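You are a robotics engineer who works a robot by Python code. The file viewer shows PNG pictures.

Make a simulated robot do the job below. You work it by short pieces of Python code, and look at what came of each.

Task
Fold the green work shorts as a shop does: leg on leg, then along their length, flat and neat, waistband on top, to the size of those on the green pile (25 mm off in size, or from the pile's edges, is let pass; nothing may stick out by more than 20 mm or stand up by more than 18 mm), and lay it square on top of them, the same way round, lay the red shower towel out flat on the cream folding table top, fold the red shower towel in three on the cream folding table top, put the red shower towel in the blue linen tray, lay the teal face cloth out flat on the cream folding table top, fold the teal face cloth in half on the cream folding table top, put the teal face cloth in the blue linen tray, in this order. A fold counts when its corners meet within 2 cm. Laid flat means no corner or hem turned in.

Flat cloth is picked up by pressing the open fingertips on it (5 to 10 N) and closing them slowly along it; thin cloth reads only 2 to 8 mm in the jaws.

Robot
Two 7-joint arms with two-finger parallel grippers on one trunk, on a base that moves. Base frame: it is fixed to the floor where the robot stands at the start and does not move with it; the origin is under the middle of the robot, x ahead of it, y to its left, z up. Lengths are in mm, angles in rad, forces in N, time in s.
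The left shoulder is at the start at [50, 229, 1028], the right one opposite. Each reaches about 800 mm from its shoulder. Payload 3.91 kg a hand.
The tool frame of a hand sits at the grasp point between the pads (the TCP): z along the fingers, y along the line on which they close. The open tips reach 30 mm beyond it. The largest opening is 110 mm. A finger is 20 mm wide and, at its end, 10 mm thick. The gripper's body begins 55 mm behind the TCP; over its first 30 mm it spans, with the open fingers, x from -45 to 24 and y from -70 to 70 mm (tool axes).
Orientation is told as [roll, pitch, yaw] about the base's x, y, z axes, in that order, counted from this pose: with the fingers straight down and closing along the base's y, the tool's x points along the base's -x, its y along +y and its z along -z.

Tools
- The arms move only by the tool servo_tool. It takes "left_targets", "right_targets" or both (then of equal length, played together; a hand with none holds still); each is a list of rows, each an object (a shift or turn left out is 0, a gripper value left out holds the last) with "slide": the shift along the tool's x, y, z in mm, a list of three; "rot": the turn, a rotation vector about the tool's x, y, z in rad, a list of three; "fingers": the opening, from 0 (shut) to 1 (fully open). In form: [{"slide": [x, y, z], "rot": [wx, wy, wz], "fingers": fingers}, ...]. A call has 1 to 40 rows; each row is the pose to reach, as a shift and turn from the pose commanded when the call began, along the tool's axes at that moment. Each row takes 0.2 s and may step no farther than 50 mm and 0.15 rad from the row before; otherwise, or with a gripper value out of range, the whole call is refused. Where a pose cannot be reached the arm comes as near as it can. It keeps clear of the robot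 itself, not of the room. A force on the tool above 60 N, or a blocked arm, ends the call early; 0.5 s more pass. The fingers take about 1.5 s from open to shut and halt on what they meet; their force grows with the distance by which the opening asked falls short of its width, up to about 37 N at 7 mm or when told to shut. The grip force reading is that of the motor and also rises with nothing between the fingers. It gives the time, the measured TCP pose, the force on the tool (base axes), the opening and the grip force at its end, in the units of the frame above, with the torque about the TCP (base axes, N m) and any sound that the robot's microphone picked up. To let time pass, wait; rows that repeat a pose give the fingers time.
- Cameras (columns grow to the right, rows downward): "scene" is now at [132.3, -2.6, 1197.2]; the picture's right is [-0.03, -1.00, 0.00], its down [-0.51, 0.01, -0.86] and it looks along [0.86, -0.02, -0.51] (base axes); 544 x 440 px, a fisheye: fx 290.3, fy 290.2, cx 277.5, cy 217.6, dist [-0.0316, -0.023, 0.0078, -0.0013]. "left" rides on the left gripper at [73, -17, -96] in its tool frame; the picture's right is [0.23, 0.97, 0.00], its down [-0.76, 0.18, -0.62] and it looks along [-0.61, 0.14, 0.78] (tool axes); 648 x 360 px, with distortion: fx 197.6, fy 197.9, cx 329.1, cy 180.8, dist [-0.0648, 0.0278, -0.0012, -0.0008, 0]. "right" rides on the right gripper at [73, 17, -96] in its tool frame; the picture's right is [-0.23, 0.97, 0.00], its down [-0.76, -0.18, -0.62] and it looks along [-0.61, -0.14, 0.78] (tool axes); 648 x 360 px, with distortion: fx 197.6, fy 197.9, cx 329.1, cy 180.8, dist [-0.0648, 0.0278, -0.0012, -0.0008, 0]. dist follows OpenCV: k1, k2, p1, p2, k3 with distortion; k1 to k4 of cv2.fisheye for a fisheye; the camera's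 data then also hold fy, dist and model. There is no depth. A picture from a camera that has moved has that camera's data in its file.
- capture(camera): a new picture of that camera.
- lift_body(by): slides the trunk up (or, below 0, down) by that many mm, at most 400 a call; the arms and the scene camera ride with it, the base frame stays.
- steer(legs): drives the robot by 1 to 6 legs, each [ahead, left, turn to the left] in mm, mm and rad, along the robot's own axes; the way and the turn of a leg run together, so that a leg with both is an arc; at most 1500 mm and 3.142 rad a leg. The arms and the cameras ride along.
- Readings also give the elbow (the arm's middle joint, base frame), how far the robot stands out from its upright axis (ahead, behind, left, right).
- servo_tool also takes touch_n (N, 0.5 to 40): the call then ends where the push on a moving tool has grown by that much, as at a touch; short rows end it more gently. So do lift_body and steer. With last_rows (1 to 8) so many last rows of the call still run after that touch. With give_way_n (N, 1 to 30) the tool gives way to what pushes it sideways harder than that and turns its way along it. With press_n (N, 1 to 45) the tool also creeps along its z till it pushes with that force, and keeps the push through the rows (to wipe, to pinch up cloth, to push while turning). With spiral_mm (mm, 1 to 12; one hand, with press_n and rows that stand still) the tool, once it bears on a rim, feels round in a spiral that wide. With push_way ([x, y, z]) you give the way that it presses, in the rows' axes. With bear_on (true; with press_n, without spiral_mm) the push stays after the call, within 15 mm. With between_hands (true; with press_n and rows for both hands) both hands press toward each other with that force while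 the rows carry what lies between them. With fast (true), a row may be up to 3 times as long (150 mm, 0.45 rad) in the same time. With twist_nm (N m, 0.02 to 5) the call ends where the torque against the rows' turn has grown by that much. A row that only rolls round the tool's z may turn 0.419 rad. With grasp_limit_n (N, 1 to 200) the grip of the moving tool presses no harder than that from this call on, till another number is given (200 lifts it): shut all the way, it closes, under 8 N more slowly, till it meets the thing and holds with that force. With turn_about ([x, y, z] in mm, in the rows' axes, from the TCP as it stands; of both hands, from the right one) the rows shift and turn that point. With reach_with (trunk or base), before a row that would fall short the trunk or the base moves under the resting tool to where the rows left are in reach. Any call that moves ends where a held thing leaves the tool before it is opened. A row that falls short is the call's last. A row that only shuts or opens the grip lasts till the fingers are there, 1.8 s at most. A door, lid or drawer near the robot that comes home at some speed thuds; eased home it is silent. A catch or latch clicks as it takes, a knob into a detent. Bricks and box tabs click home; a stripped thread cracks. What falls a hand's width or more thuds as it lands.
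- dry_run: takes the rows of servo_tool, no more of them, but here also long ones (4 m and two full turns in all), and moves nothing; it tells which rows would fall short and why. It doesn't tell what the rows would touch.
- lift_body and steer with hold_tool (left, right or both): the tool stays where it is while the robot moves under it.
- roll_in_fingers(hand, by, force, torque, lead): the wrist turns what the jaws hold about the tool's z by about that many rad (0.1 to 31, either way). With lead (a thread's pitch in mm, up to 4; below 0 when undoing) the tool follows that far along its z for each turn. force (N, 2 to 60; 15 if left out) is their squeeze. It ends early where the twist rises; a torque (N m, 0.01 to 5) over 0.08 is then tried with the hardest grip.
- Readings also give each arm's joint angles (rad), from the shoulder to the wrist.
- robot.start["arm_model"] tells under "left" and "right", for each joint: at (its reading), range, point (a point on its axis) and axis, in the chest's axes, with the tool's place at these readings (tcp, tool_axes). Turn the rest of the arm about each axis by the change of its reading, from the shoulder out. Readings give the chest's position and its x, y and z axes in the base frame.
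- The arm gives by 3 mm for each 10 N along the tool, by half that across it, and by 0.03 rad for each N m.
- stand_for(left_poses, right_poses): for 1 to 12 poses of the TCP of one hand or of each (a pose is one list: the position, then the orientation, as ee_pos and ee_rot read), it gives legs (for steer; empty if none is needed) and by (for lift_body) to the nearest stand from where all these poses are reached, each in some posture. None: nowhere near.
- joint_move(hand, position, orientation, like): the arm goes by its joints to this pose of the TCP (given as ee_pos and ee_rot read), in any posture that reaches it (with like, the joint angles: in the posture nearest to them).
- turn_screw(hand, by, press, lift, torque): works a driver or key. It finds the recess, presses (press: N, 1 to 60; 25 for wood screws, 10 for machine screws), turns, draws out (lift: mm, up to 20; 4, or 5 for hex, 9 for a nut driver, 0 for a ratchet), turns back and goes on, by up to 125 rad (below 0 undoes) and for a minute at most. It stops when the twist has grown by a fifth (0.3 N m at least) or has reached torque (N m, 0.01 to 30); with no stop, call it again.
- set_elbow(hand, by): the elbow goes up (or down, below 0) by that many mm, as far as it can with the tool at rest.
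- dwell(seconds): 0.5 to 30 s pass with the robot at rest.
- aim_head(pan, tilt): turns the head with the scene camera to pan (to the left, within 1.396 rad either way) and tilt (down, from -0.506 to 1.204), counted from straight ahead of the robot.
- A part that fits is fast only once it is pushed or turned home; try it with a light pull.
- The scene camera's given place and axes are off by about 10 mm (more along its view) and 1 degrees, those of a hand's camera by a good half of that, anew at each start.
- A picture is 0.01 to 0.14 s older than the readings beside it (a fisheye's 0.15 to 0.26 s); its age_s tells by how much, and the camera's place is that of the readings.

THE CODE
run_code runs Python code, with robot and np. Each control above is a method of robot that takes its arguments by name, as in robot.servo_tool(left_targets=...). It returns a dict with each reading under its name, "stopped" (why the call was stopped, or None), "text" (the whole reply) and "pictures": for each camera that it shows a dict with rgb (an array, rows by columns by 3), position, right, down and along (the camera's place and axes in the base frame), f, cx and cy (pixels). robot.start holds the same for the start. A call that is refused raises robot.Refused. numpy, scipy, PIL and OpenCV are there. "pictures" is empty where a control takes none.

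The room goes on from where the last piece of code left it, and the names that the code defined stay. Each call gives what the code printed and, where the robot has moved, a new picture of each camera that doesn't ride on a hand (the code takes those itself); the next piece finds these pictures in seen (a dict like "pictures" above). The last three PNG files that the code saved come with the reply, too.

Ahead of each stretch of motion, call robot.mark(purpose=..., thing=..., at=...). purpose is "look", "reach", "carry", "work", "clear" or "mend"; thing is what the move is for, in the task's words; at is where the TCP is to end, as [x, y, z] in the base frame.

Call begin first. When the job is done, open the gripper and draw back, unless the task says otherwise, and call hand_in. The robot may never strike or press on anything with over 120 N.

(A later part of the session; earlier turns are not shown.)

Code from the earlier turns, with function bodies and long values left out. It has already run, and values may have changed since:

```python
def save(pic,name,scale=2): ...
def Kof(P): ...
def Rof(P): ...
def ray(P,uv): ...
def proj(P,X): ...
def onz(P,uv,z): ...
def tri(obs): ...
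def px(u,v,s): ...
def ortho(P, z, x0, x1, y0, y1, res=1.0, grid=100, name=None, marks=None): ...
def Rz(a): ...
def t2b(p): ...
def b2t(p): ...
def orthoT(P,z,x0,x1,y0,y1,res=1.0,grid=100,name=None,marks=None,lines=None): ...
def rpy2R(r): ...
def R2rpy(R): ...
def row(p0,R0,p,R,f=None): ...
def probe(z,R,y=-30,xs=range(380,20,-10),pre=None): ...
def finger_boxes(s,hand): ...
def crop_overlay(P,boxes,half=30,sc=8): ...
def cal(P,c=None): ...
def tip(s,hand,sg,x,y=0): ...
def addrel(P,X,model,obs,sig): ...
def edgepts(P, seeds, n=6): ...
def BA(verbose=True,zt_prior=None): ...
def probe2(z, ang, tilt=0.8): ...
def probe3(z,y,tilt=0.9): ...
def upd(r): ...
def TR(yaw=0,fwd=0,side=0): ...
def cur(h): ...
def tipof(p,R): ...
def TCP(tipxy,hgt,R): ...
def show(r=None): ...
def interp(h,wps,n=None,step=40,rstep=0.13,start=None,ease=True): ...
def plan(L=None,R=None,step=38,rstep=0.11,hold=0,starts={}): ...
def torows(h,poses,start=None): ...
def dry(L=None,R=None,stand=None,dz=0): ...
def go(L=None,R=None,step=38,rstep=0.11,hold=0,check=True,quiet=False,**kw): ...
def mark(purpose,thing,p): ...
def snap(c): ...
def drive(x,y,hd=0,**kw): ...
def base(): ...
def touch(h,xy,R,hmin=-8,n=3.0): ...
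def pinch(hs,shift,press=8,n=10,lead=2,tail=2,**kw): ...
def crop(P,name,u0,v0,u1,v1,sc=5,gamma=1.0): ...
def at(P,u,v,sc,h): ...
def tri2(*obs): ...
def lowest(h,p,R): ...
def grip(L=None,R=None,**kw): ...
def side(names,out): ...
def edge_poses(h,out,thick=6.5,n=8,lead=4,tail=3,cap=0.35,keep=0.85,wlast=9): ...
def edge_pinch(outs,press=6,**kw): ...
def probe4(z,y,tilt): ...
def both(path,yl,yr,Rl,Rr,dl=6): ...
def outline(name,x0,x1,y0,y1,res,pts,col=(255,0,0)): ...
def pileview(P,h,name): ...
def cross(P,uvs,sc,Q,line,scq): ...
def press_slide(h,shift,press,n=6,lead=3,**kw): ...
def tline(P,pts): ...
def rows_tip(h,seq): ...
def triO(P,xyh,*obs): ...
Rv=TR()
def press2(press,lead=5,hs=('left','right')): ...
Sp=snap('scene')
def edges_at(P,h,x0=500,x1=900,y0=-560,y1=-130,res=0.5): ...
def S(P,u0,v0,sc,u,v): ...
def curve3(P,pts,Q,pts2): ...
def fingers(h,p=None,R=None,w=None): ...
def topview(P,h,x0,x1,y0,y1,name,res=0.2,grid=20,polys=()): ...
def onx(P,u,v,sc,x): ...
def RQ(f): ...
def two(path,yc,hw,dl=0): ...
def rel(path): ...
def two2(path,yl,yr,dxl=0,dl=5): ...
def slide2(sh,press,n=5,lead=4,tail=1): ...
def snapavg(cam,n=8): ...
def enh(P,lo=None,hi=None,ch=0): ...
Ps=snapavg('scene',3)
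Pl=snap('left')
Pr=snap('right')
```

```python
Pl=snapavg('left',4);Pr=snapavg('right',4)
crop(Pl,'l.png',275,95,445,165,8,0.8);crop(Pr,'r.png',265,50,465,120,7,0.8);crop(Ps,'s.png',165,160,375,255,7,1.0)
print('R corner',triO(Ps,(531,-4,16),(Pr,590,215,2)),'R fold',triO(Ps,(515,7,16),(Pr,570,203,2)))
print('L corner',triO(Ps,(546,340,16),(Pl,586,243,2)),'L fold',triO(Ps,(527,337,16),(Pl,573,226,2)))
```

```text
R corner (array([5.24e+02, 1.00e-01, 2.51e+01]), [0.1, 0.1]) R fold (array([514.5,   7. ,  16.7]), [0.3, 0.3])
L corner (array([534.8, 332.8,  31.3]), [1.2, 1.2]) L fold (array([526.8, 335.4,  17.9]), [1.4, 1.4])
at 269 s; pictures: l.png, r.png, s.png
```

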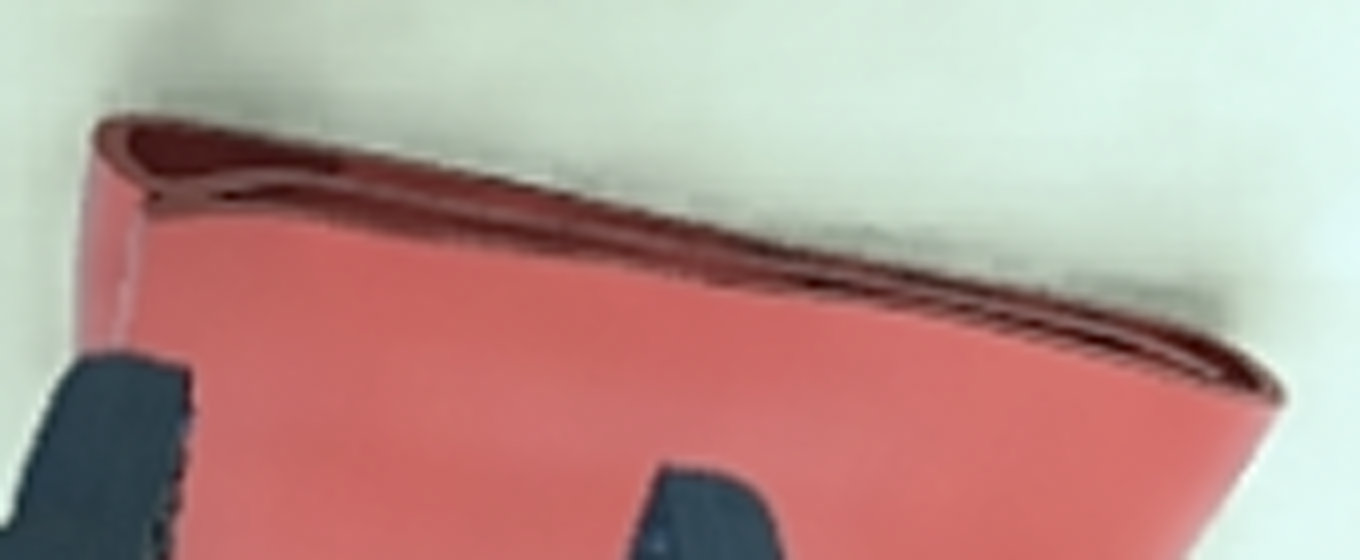

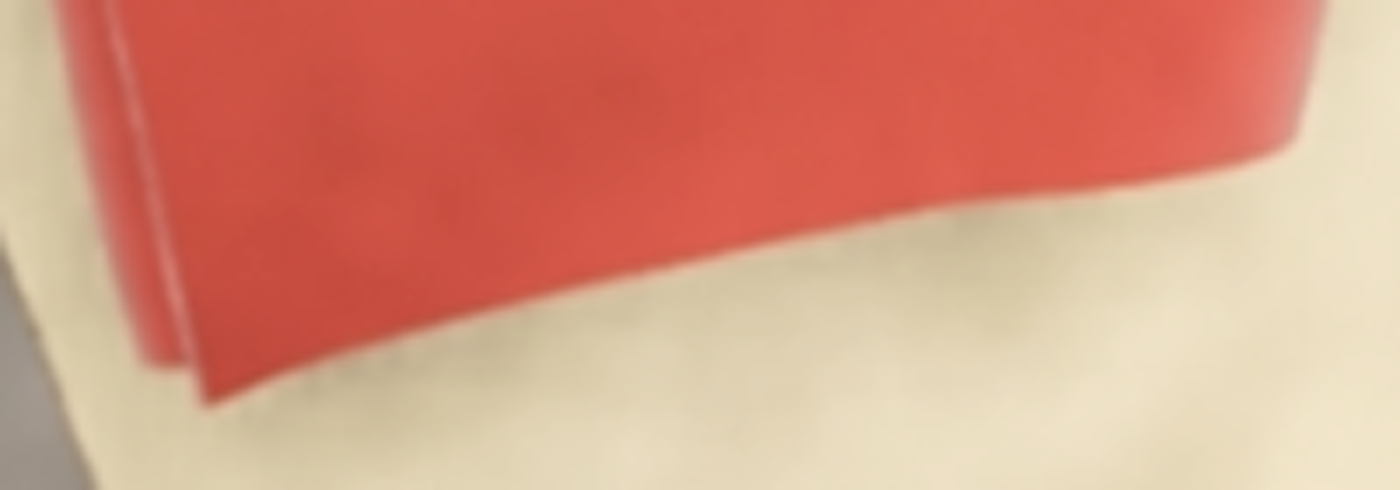

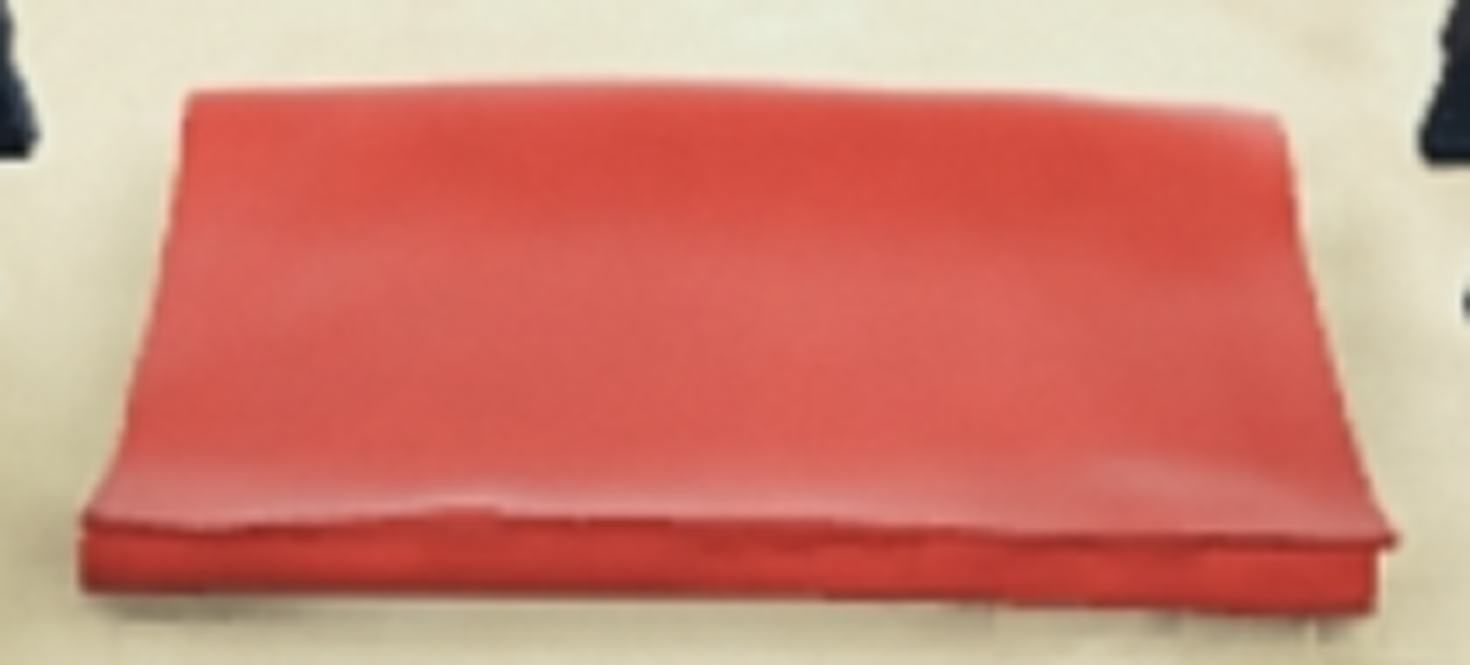

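```python
mark('work','red shower towel',TCP((540,300),18,Rv))
go(L=[(TCP((544,305),62,Rv),TR(yaw=-0.15),0.42),(TCP((541,301),40,Rv),Rv,0.42)],R=[(TCP((528,32),56,Rv),TR(yaw=-0.15),0.42),(TCP((525,36),34,Rv),Rv,0.42)],rstep=0.13,quiet=True)
go(L=[(TCP((540,301),24,Rv),Rv)],R=[(TCP((524,36),19,Rv),Rv)],step=10,quiet=True)
press2(14,lead=7);show()
Ps=snapavg('scene',3);Pl=snap('left');Pr=snap('right')
save(Pl,'l.png',2);save(Pr,'r.png',2)
```

```text
t 274.7 stopped None base [ 1.14738e+02  1.84815e+02 -5.00000e-03] chest z 1063.7
  left tip [541.3 300.5  16. ] zax [ 0.01 -0.01 -1.  ] yax [ 0.    1.   -0.01] w 46.2 gf 0.0 F [ 1.   0.8 13.7] elb [ 426.  581. 1032.] q [ 1.44  0.64 -1.52  1.89  1.46 -1.56  1.25]
  right tip [524.2  36.6   9.3] zax [ 0.01  0.   -1.  ] yax [-0.  1.  0.] w 44.4 gf 0.0 F [-1.1 -2.  13.3] elb [ 410. -233. 1095.] q [ 1.72  0.71 -1.88  1.97 -1.55  1.33 -1.9 ]
   left_mean force : [0.87, 0.56, 9.6]
   right_mean force : [0.21, -0.17, 6.3]
   left joints allow a turn about the tool's z of : [4.189, -1.745]
   right joints allow a turn about the tool's z of : [4.887, -1.047]
   stops so far : 1
at 275 s; pictures: scene, l.png, r.png
```

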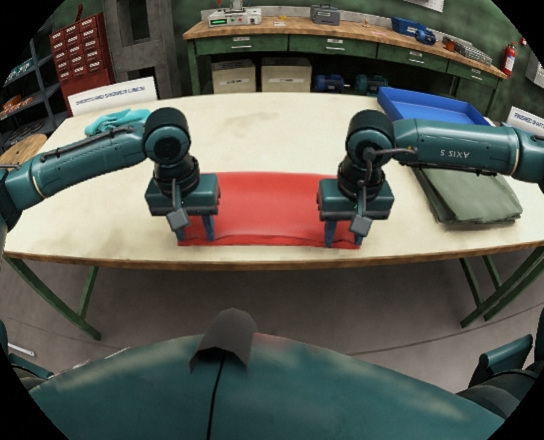

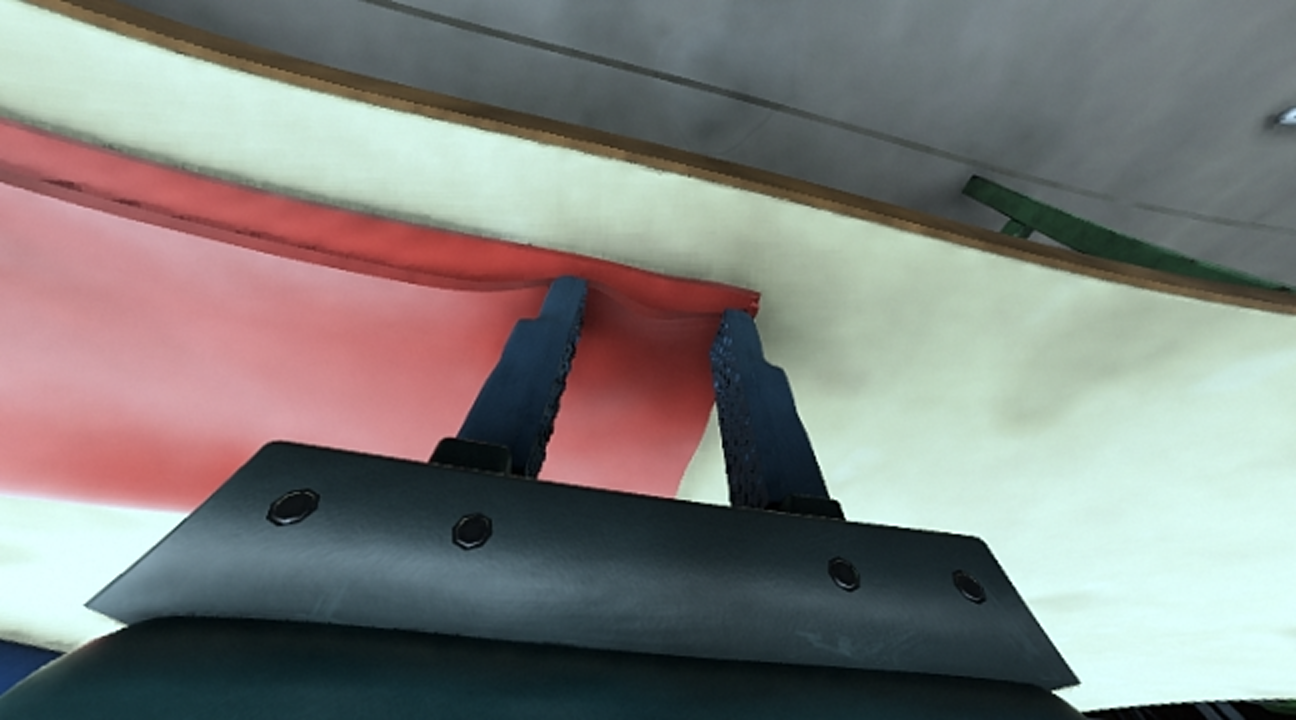

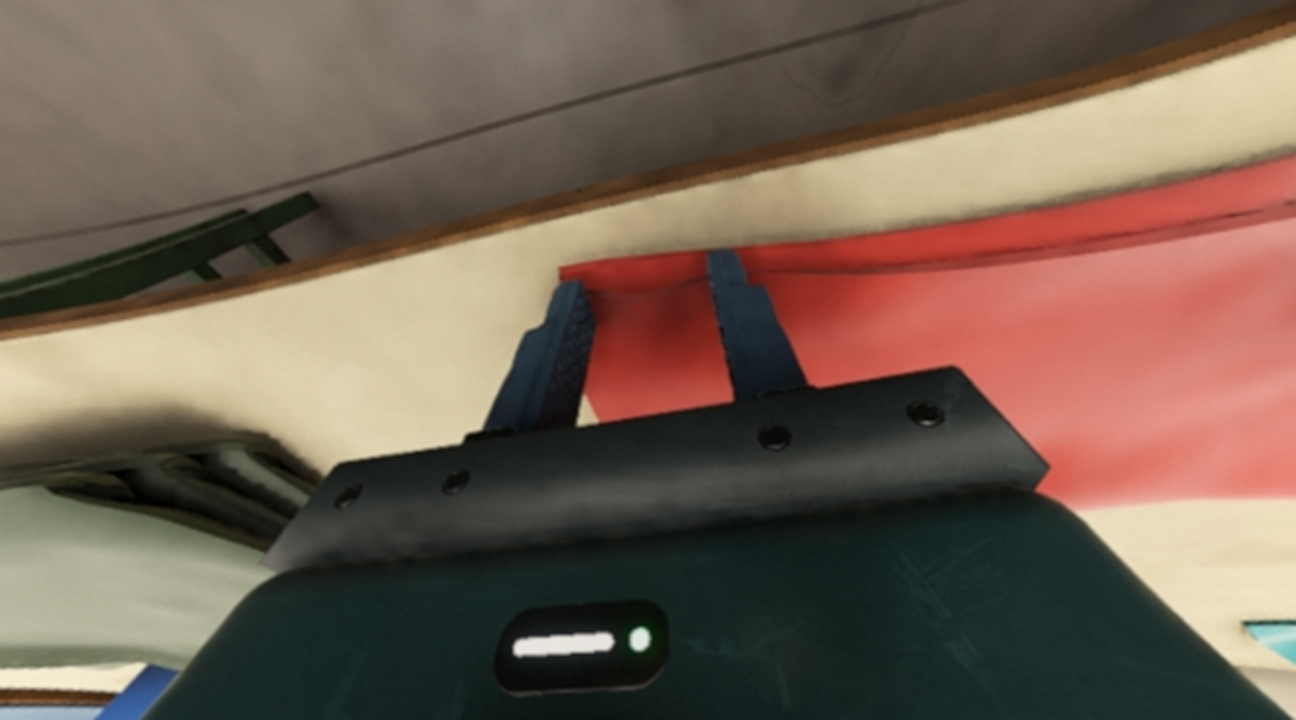

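```python
mark('clear','red shower towel',TCP((585,325),80,Rv))
pl_,_=cur('left');pr_,_=cur('right')
go(L=[(pl_+[0,0,28],Rv),(TCP((580,325),85,Rv),Rv)],R=[(pr_+[0,0,28],Rv),(TCP((565,12),80,Rv),Rv)],step=24,quiet=True)
upd(robot.dwell(seconds=1.5));show()
Ps=snapavg('scene',3);Pl=snapavg('left',3);Pr=snapavg('right',3)
save(Pl,'l.png',2);save(Pr,'r.png',2);crop(Ps,'s.png',165,160,375,255,7,1.0)
```

```text
t 277.7 stopped None base [ 1.16038e+02  1.84819e+02 -5.00000e-03] chest z 1063.5
  left tip [580.2 325.1  78.5] zax [-0.01  0.01 -1.  ] yax [0.   1.   0.01] w 46.9 gf 0.0 F [-0.3  0.6 -0.6] elb [ 430.  579. 1060.] q [ 1.55  0.63 -1.44  1.72  1.58 -1.7   1.1 ]
  right tip [565.3  10.9  73.7] zax [-0.01  0.   -1.  ] yax [0. 1. 0.] w 44.5 gf 0.0 F [-0.3 -0.2 -0.1] elb [ 402. -239. 1116.] q [ 1.81  0.74 -1.79  1.82 -1.41  1.48 -2.09]
   left_mean force : [-0.1, 0.72, -0.54]
   right_mean force : [-0.31, -0.16, 0.07]
   stops so far : 1
at 278 s; pictures: scene, l.png, r.png, s.png
```

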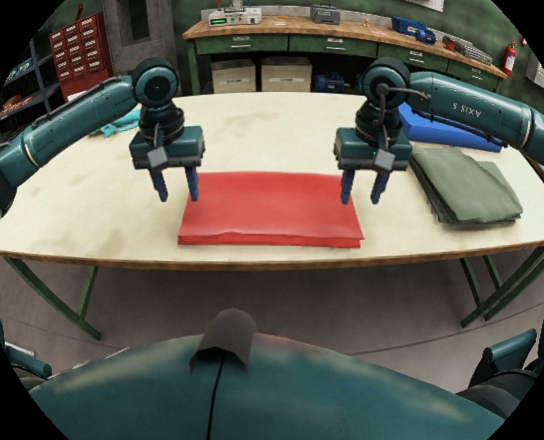

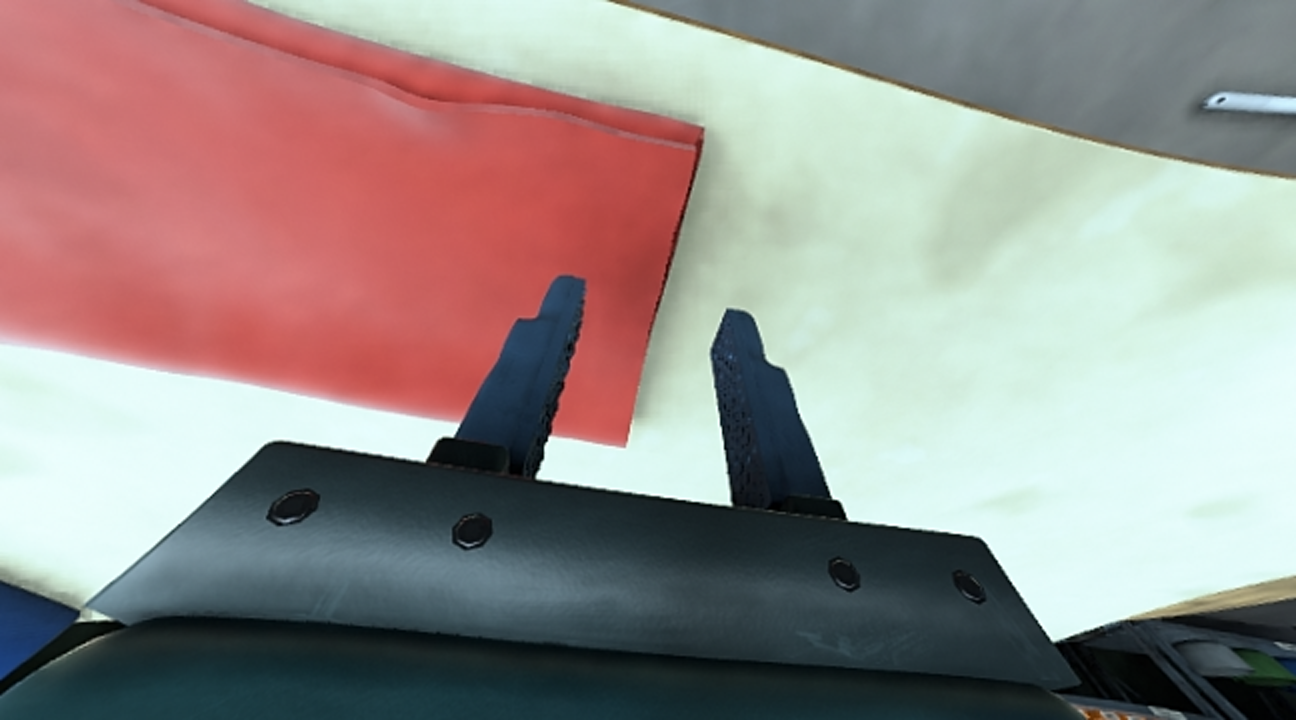

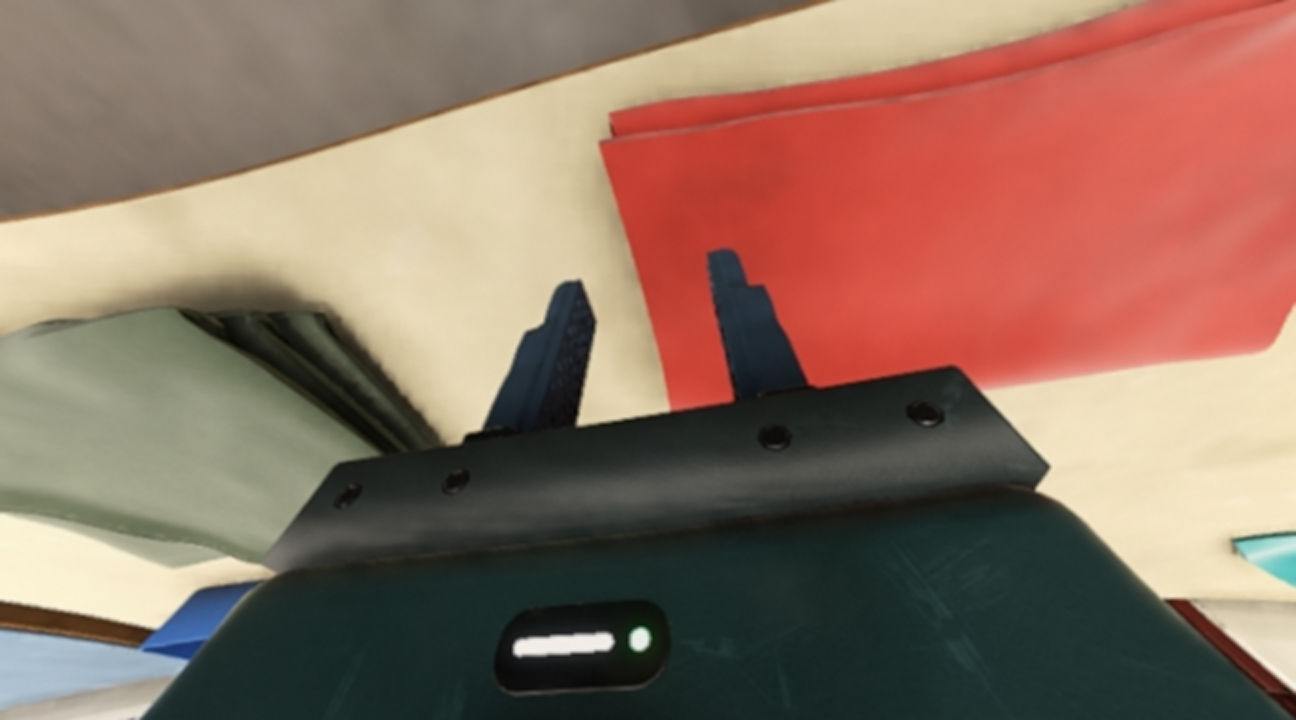

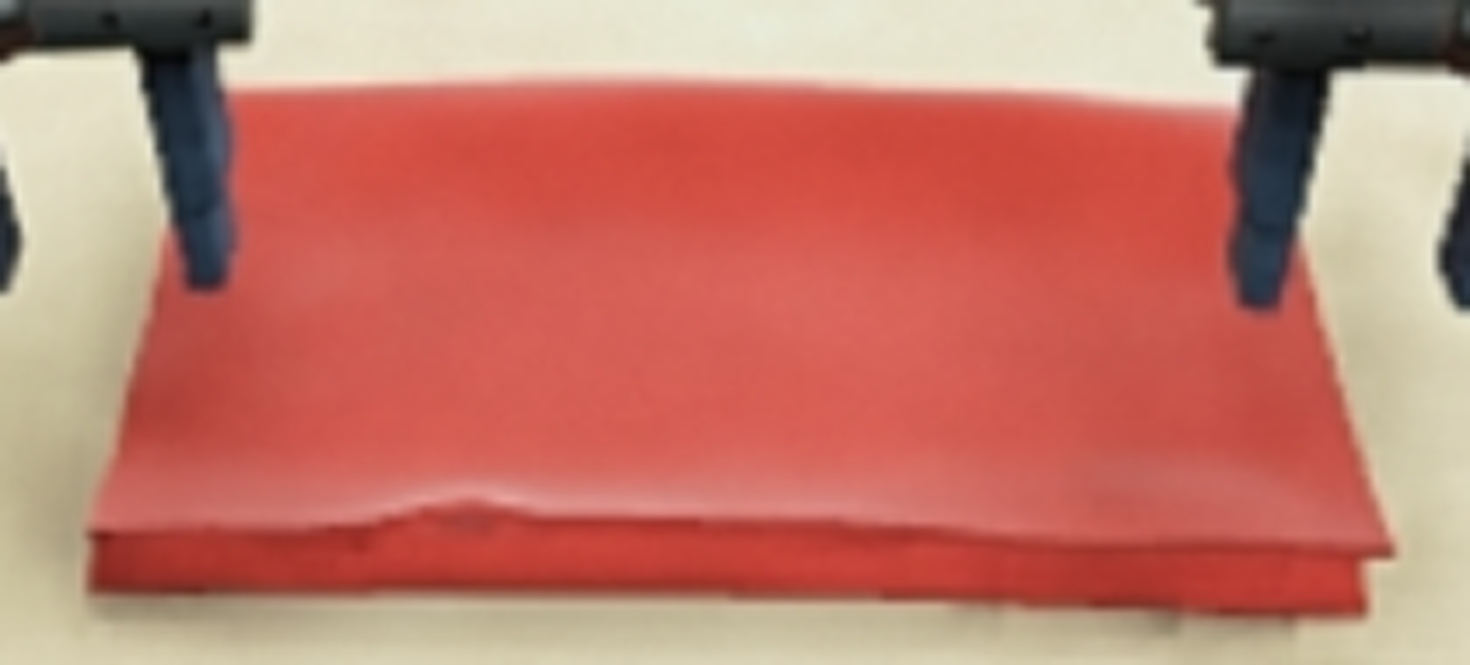

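```python
print('R corner',tri2(S(Ps,165,160,7,1395,553),(Pr,600,142,2)),'R fold',tri2(S(Ps,165,160,7,1366,606),(Pr,610,113,2)))
print('L corner',tri2(S(Ps,165,160,7,88,533),(Pl,695,148,2)),'L fold',tri2(S(Ps,165,160,7,88,588),(Pl,704,127,2)))
topview(Pl,18,490,750,230,400,'l.png',res=0.3);topview(Pr,14,490,750,-50,120,'r.png',res=0.3);side(['l.png','r.png'],'a.png')
topview(Sp,2,840,1220,-700,-180,'s.png',res=0.6,grid=50);topview(Sp,72,840,1220,-700,-180,'b.png',res=0.6,grid=50)
```

```text
R corner (array([521.3,   0.8,  22.3]), [0.7, 0.7]) R fold (array([513.3,   7. ,  10.6]), [1.3, 1.3])
L corner (array([533.4, 333.1,  24. ]), [0.6, 0.6]) L fold (array([527.2, 336.2,   8.7]), [0.3, 0.3])
at 278 s; pictures: a.png, s.png, b.png
```

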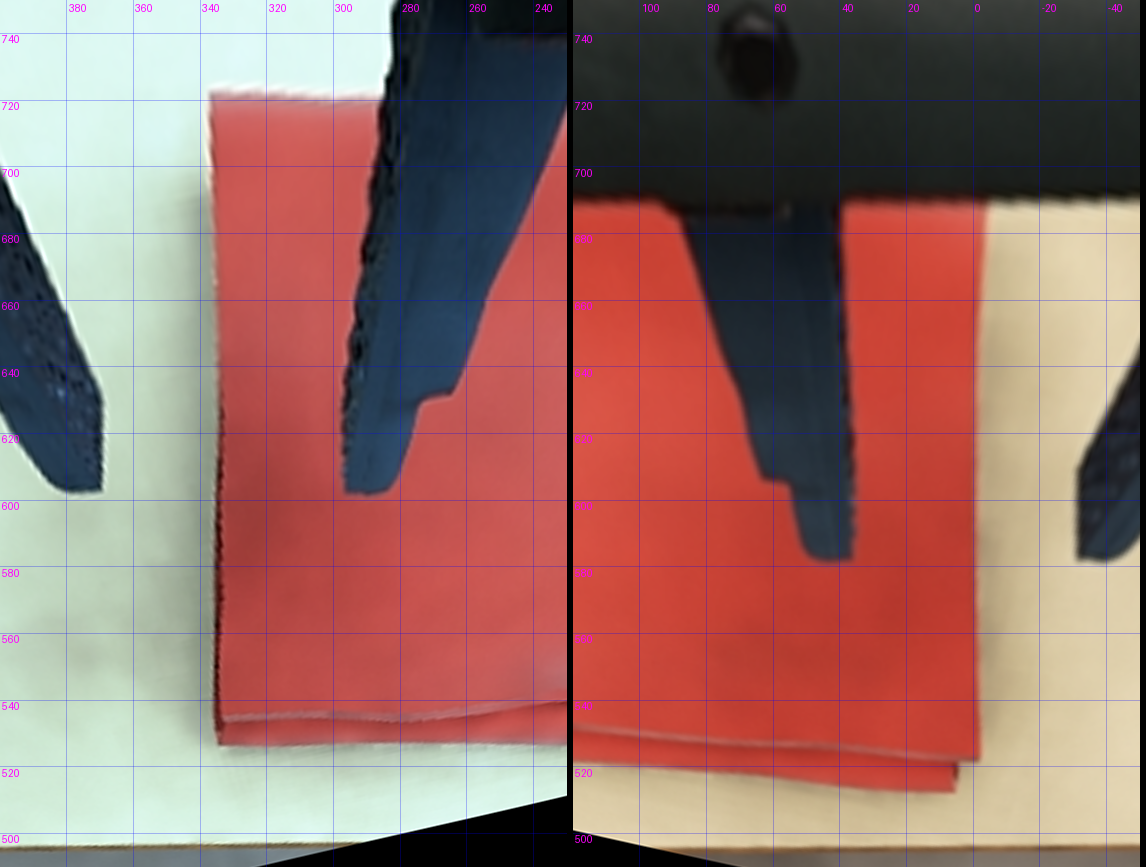

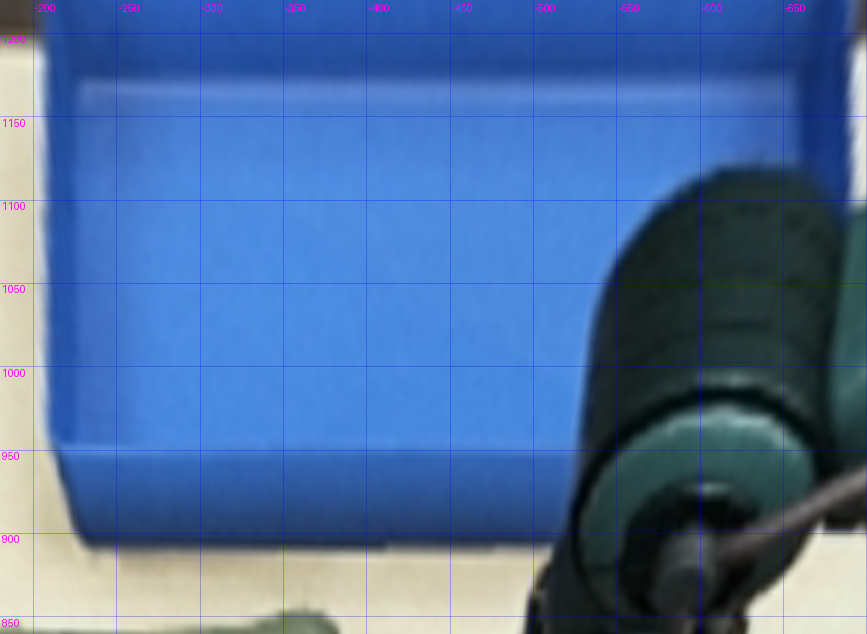

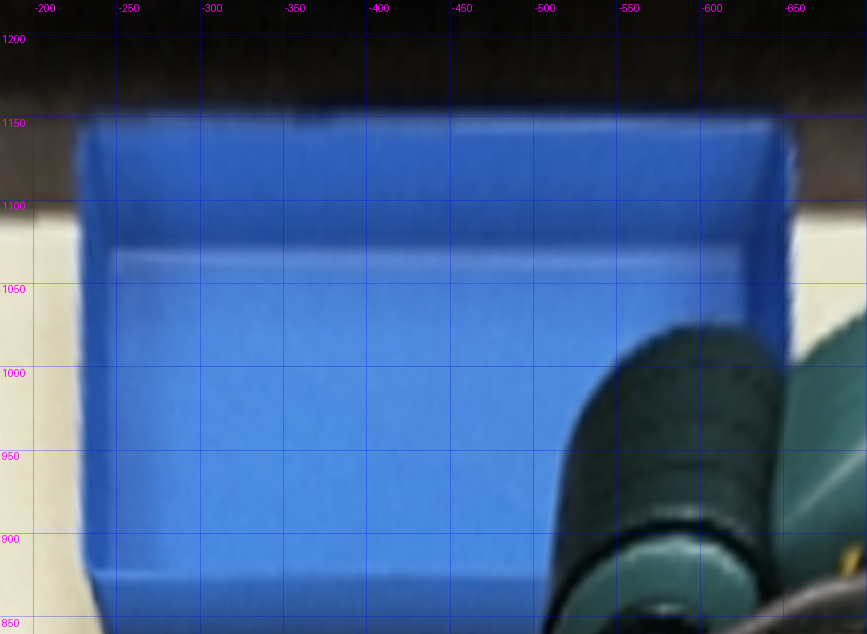

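```python
Rl_=TR(side=-0.14);Rr_=TR(side=0.14)
mark('reach','red shower towel',TCP((624,317),16,Rl_))
go(L=[(TCP((620,318),45,Rl_),Rl_,0.43),(TCP((624,318),20,Rl_),Rl_,0.43)],R=[(TCP((604,18),40,Rr_),Rr_,0.45),(TCP((608,18.5),15,Rr_),Rr_,0.45)],step=22)
Pl=snap('left');Pr=snap('right')
topview(Pl,14,570,690,260,380,'l.png',polys=fingers('left'));topview(Pr,10,550,670,-40,80,'r.png',polys=fingers('right'))
```

```text
t 279.0 stopped None base [ 1.16038e+02  1.84819e+02 -5.00000e-03] chest z 1065.3
  left tip [623.6 317.4  20. ] zax [-0.   -0.14 -0.99] yax [ 0.    0.99 -0.14] w 46.9 gf 0.0 F [-0.2  0.4 -0.1] elb [ 429.  577. 1028.] q [ 1.42  0.62 -1.46  1.56  1.53 -1.48  0.92]
  right tip [608.1  18.6  14.4] zax [-0.01  0.14 -0.99] yax [-0.    0.99  0.14] w 48.5 gf 0.0 F [-0.7  0.   0.1] elb [ 412. -232. 1081.] q [ 1.66  0.71 -1.8   1.63 -1.42  1.28 -2.26]
   left joints allow a turn about the tool's z of : [3.84, -2.094]
   right joints allow a turn about the tool's z of : [5.411, -0.698]
   stops so far : 1
at 279 s; pictures: scene, l.png, r.png
```

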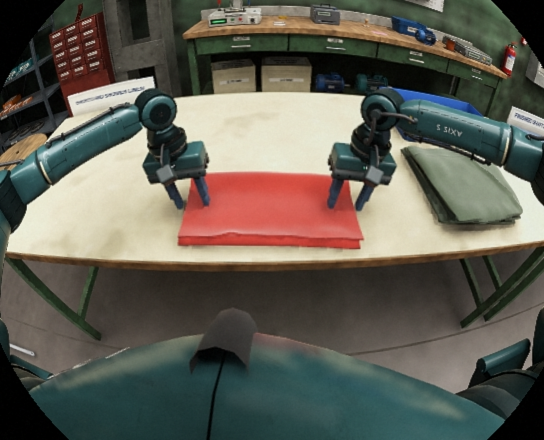

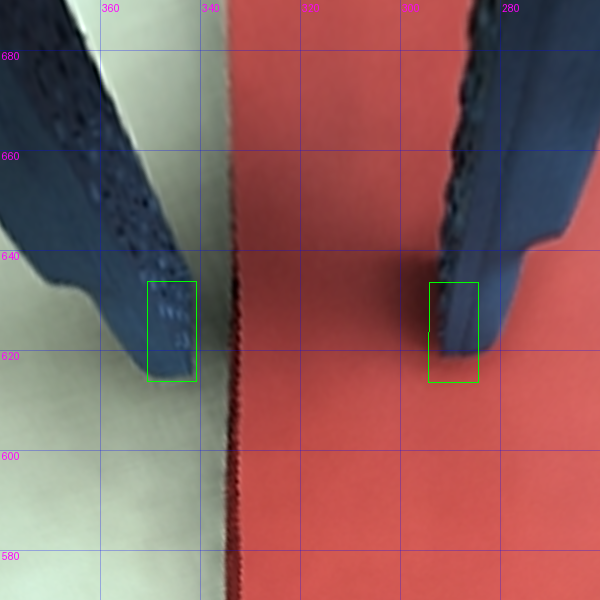

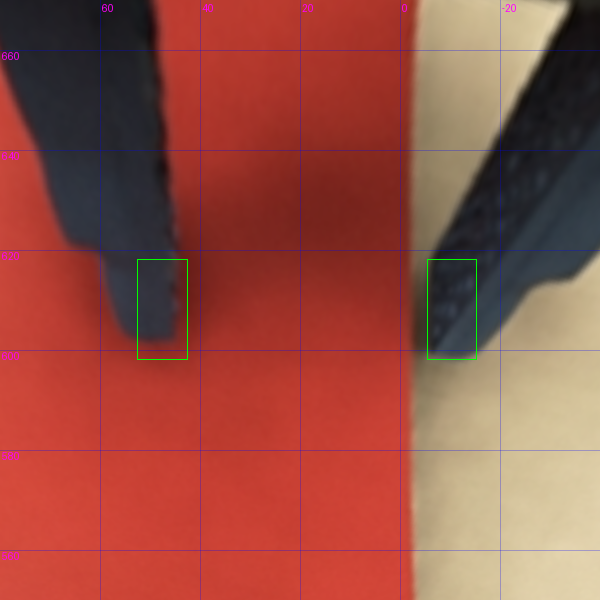

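```python
mark('work','red shower towel',TCP((624,300),16,Rl_))
edge_pinch({'left':(0,1),'right':(0,-1)},press=9,thick=7.5,lead=5,cap=0.33,wlast=15,n=9)
Pl=snap('left');Pr=snap('right')
crop(Pl,'l.png',200,20,460,255,4,0.9);crop(Pr,'r.png',200,10,460,230,4,0.8)
```

```text
t 282.5 stopped None base [ 1.14646e+02  1.84777e+02 -5.00000e-03] chest z 1065.1
  left tip [624.2 299.9  13.8] zax [ 0.   -0.33 -0.94] yax [ 0.01  0.94 -0.33] w 11.8 gf 33.9 F [-1.3  4.4  7.8] elb [ 417.  590. 1008.] q [ 1.33  0.67 -1.38  1.56  1.6  -1.35  0.85]
  right tip [607.4  38.5   9.4] zax [ 0.    0.33 -0.94] yax [-0.    0.94  0.33] w 12.7 gf 36.9 F [-2.1 -1.7  9.4] elb [ 401. -247. 1061.] q [ 1.57  0.77 -1.73  1.64 -1.35  1.16 -2.34]
   left_mean force : [0.67, 5.1, 8.63]
   right_mean force : [-3.17, -1.84, 11.6]
   left joints allow a turn about the tool's z of : [3.84, -2.094]
   right joints allow a turn about the tool's z of : [5.585, -0.524]
   stops so far : 1
at 283 s; pictures: scene, l.png, r.png
```

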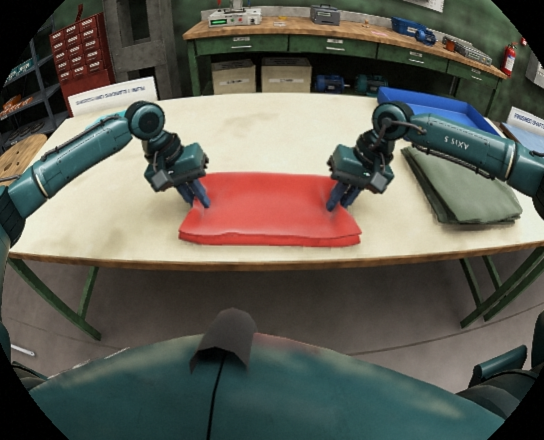

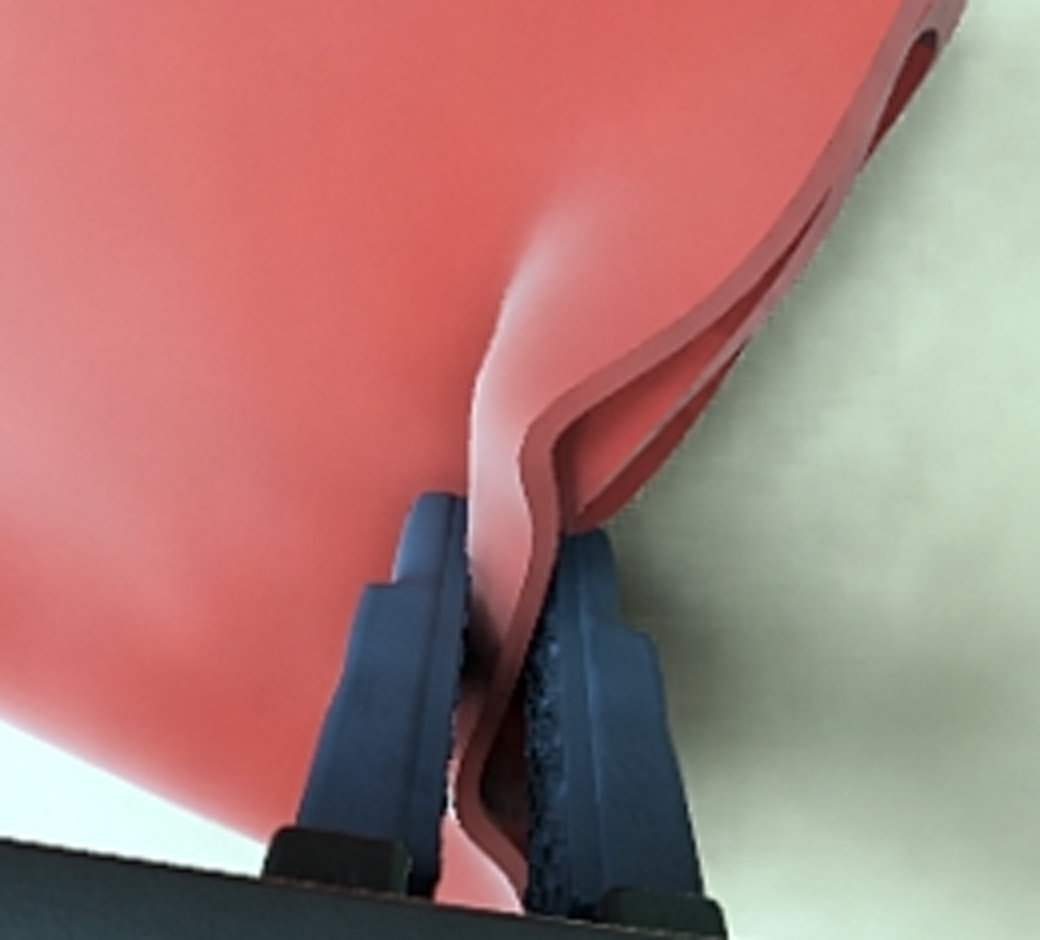

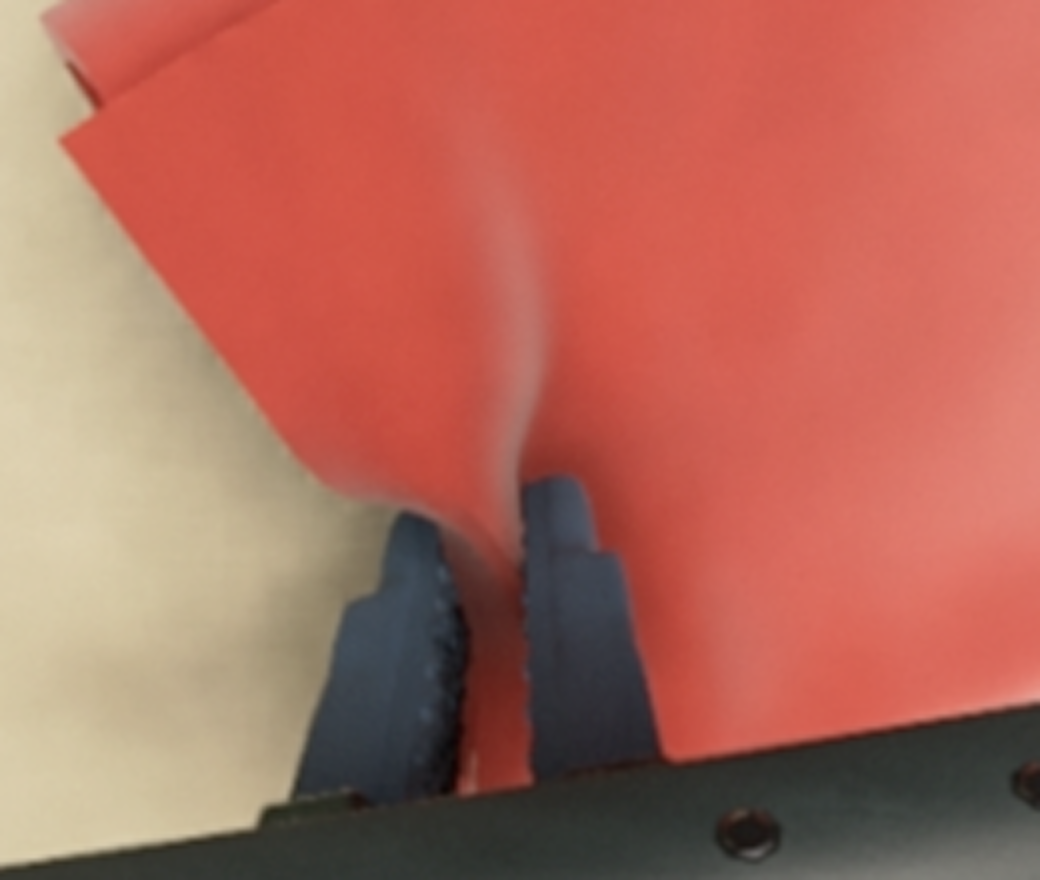

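```python
Rl2=TR(side=-0.36,fwd=0.08);Rr2=TR(side=0.36,fwd=0.08)
mark('carry','red shower towel',TCP((790,296),160,Rl2))
go(L=[(TCP((626,297),60,Rl2),TR(side=-0.34)),(TCP((690,296),135,Rl2),Rl2),(TCP((786,296),165,Rl2),Rl2)],R=[(TCP((611,42),55,Rr2),TR(side=0.34)),(TCP((682,45),130,Rr2),Rr2),(TCP((782,46),160,Rr2),Rr2)],step=22)
Ps=snap('scene');Pl=snap('left');Pr=snap('right')
save(Ps,'s.png',2);save(Pl,'l.png',2);save(Pr,'r.png',2)
```

```text
t 285.5 stopped None base [ 1.16193e+02  1.84451e+02 -5.00000e-03] chest z 1061.5
  left tip [785.5 294.4 159.4] zax [ 0.08 -0.35 -0.93] yax [-0.    0.94 -0.35] w 10.9 gf 30.6 F [-0.2  0.2 -0.7] elb [ 473.  399. 1110.] q [ 1.71  0.02 -1.35  0.19  1.71 -1.61  0.22]
  right tip [783.1  46.2 152.7] zax [ 0.07  0.35 -0.93] yax [-0.    0.94  0.35] w 11.6 gf 32.5 F [-0.3 -0.1 -0.3] elb [ 472.  -61. 1108.] q [ 1.72  0.11 -1.56  0.29 -1.22  1.58 -2.93]
   left joints allow a turn about the tool's z of : [3.142, -2.793]
   right joints allow a turn about the tool's z of : [5.934, 0.0]
   stops so far : 1
at 286 s; pictures: scene, s.png, l.png, r.png
```

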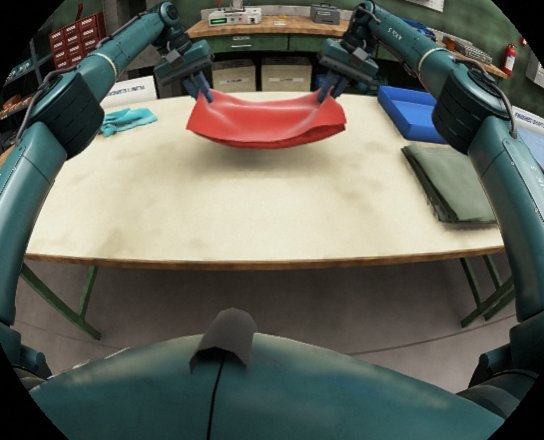

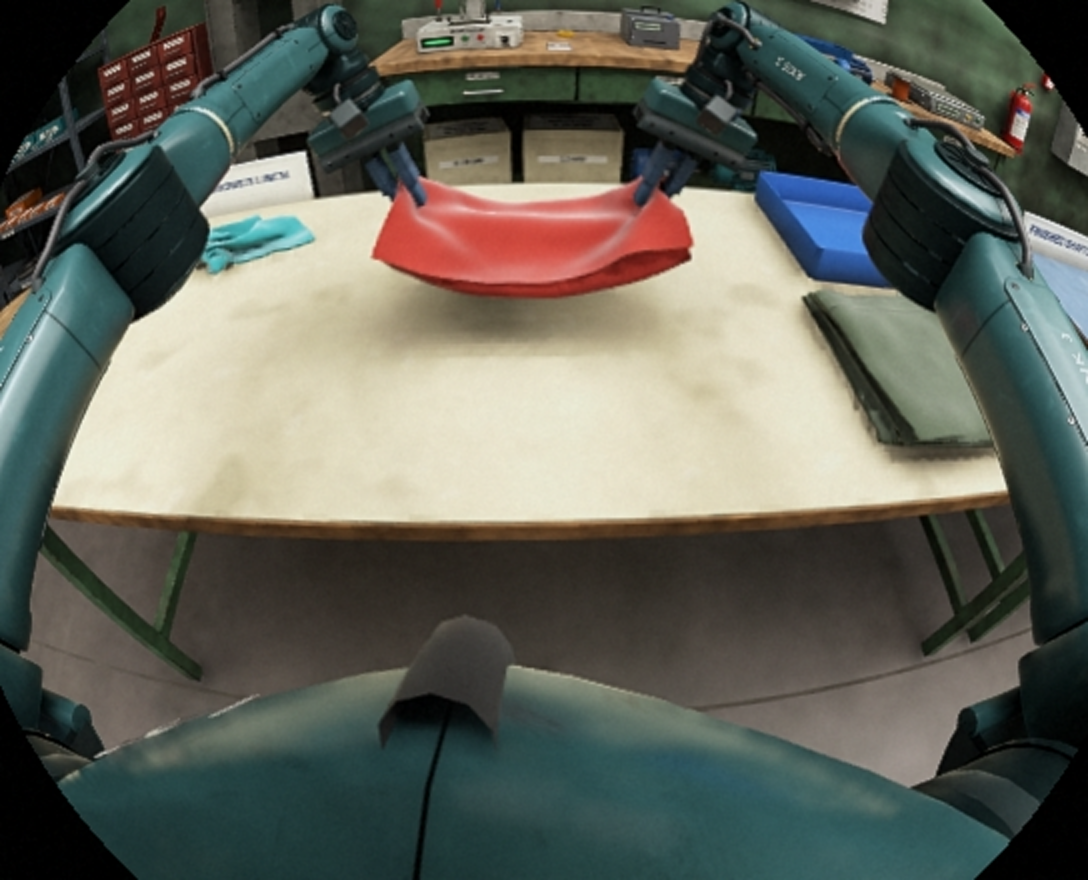

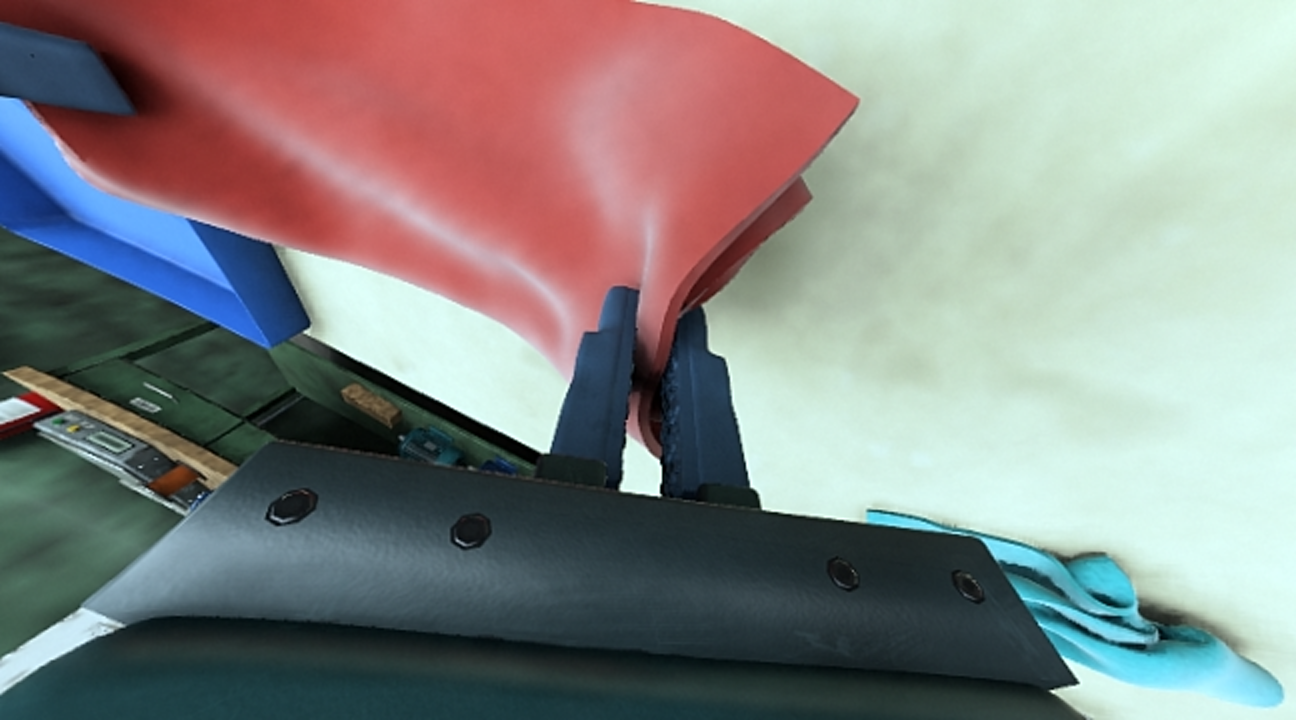

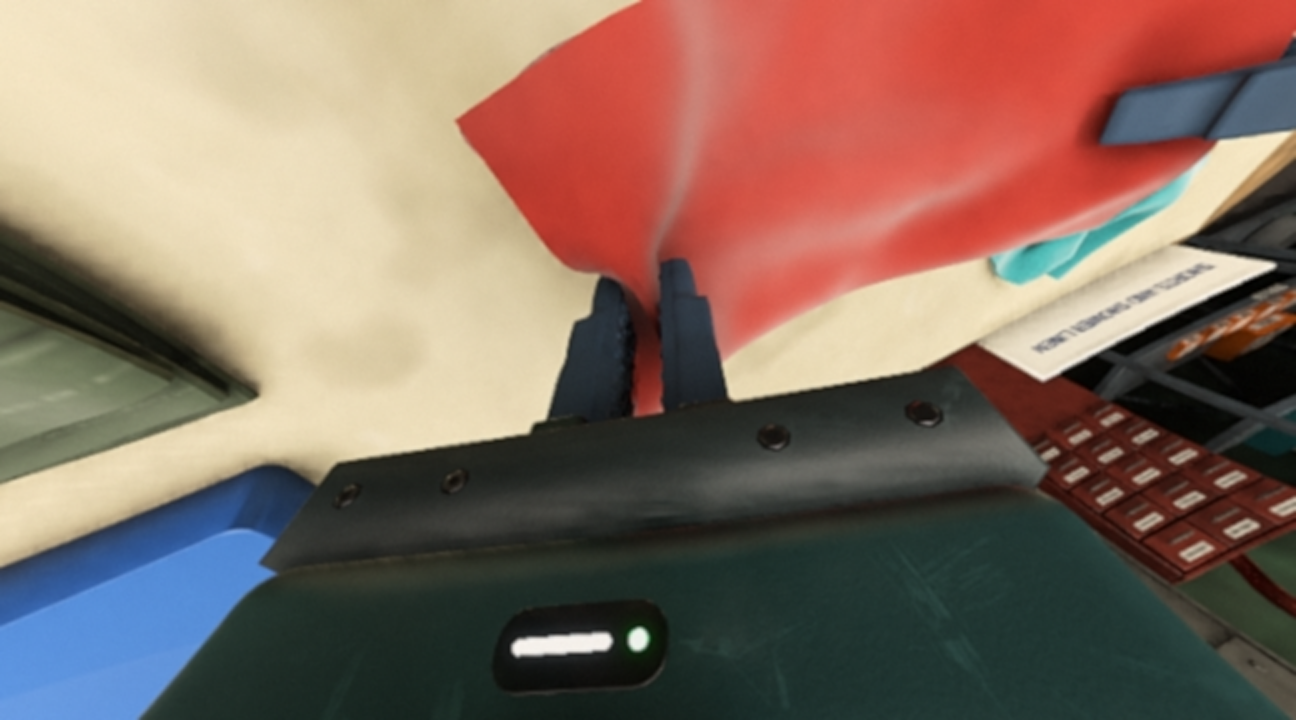

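```python
for x in(690,705,720): print(onx(Ps,540,297,2,x))
print('near-left corner',tri2((Ps,373,256,2),(Pl,859,101,2)),'near-right',tri2((Ps,692,243,2),(Pr,457,121,2)))
Rl3=TR(side=-0.38,fwd=0.2);Rr3=TR(side=0.38,fwd=0.2)
b=base()
print(dry(L=[(TCP((1010,-443+127),185,Rl3),Rl3),(TCP((1015,-443+133),22,Rl3),Rl3),(TCP((1015,-443+155),45,Rl3),Rl3)],R=[(TCP((1010,-443-127),180,Rr3),Rr3),(TCP((1015,-443-133),17,Rr3),Rr3),(TCP((1015,-443-155),40,Rr3),Rr3)],stand=(340,-430,0)))
```

```text
[690.  165.5  93. ]
[705.  165.4  82.7]
[720.  165.3  72.3]
near-left corner (array([711.6, 328.8, 135.8]), [0.7, 0.7]) near-right (array([718.5,  12.5, 141.3]), [2.8, 2.8])
every row is in reach
at 286 s; pictures: scene
```

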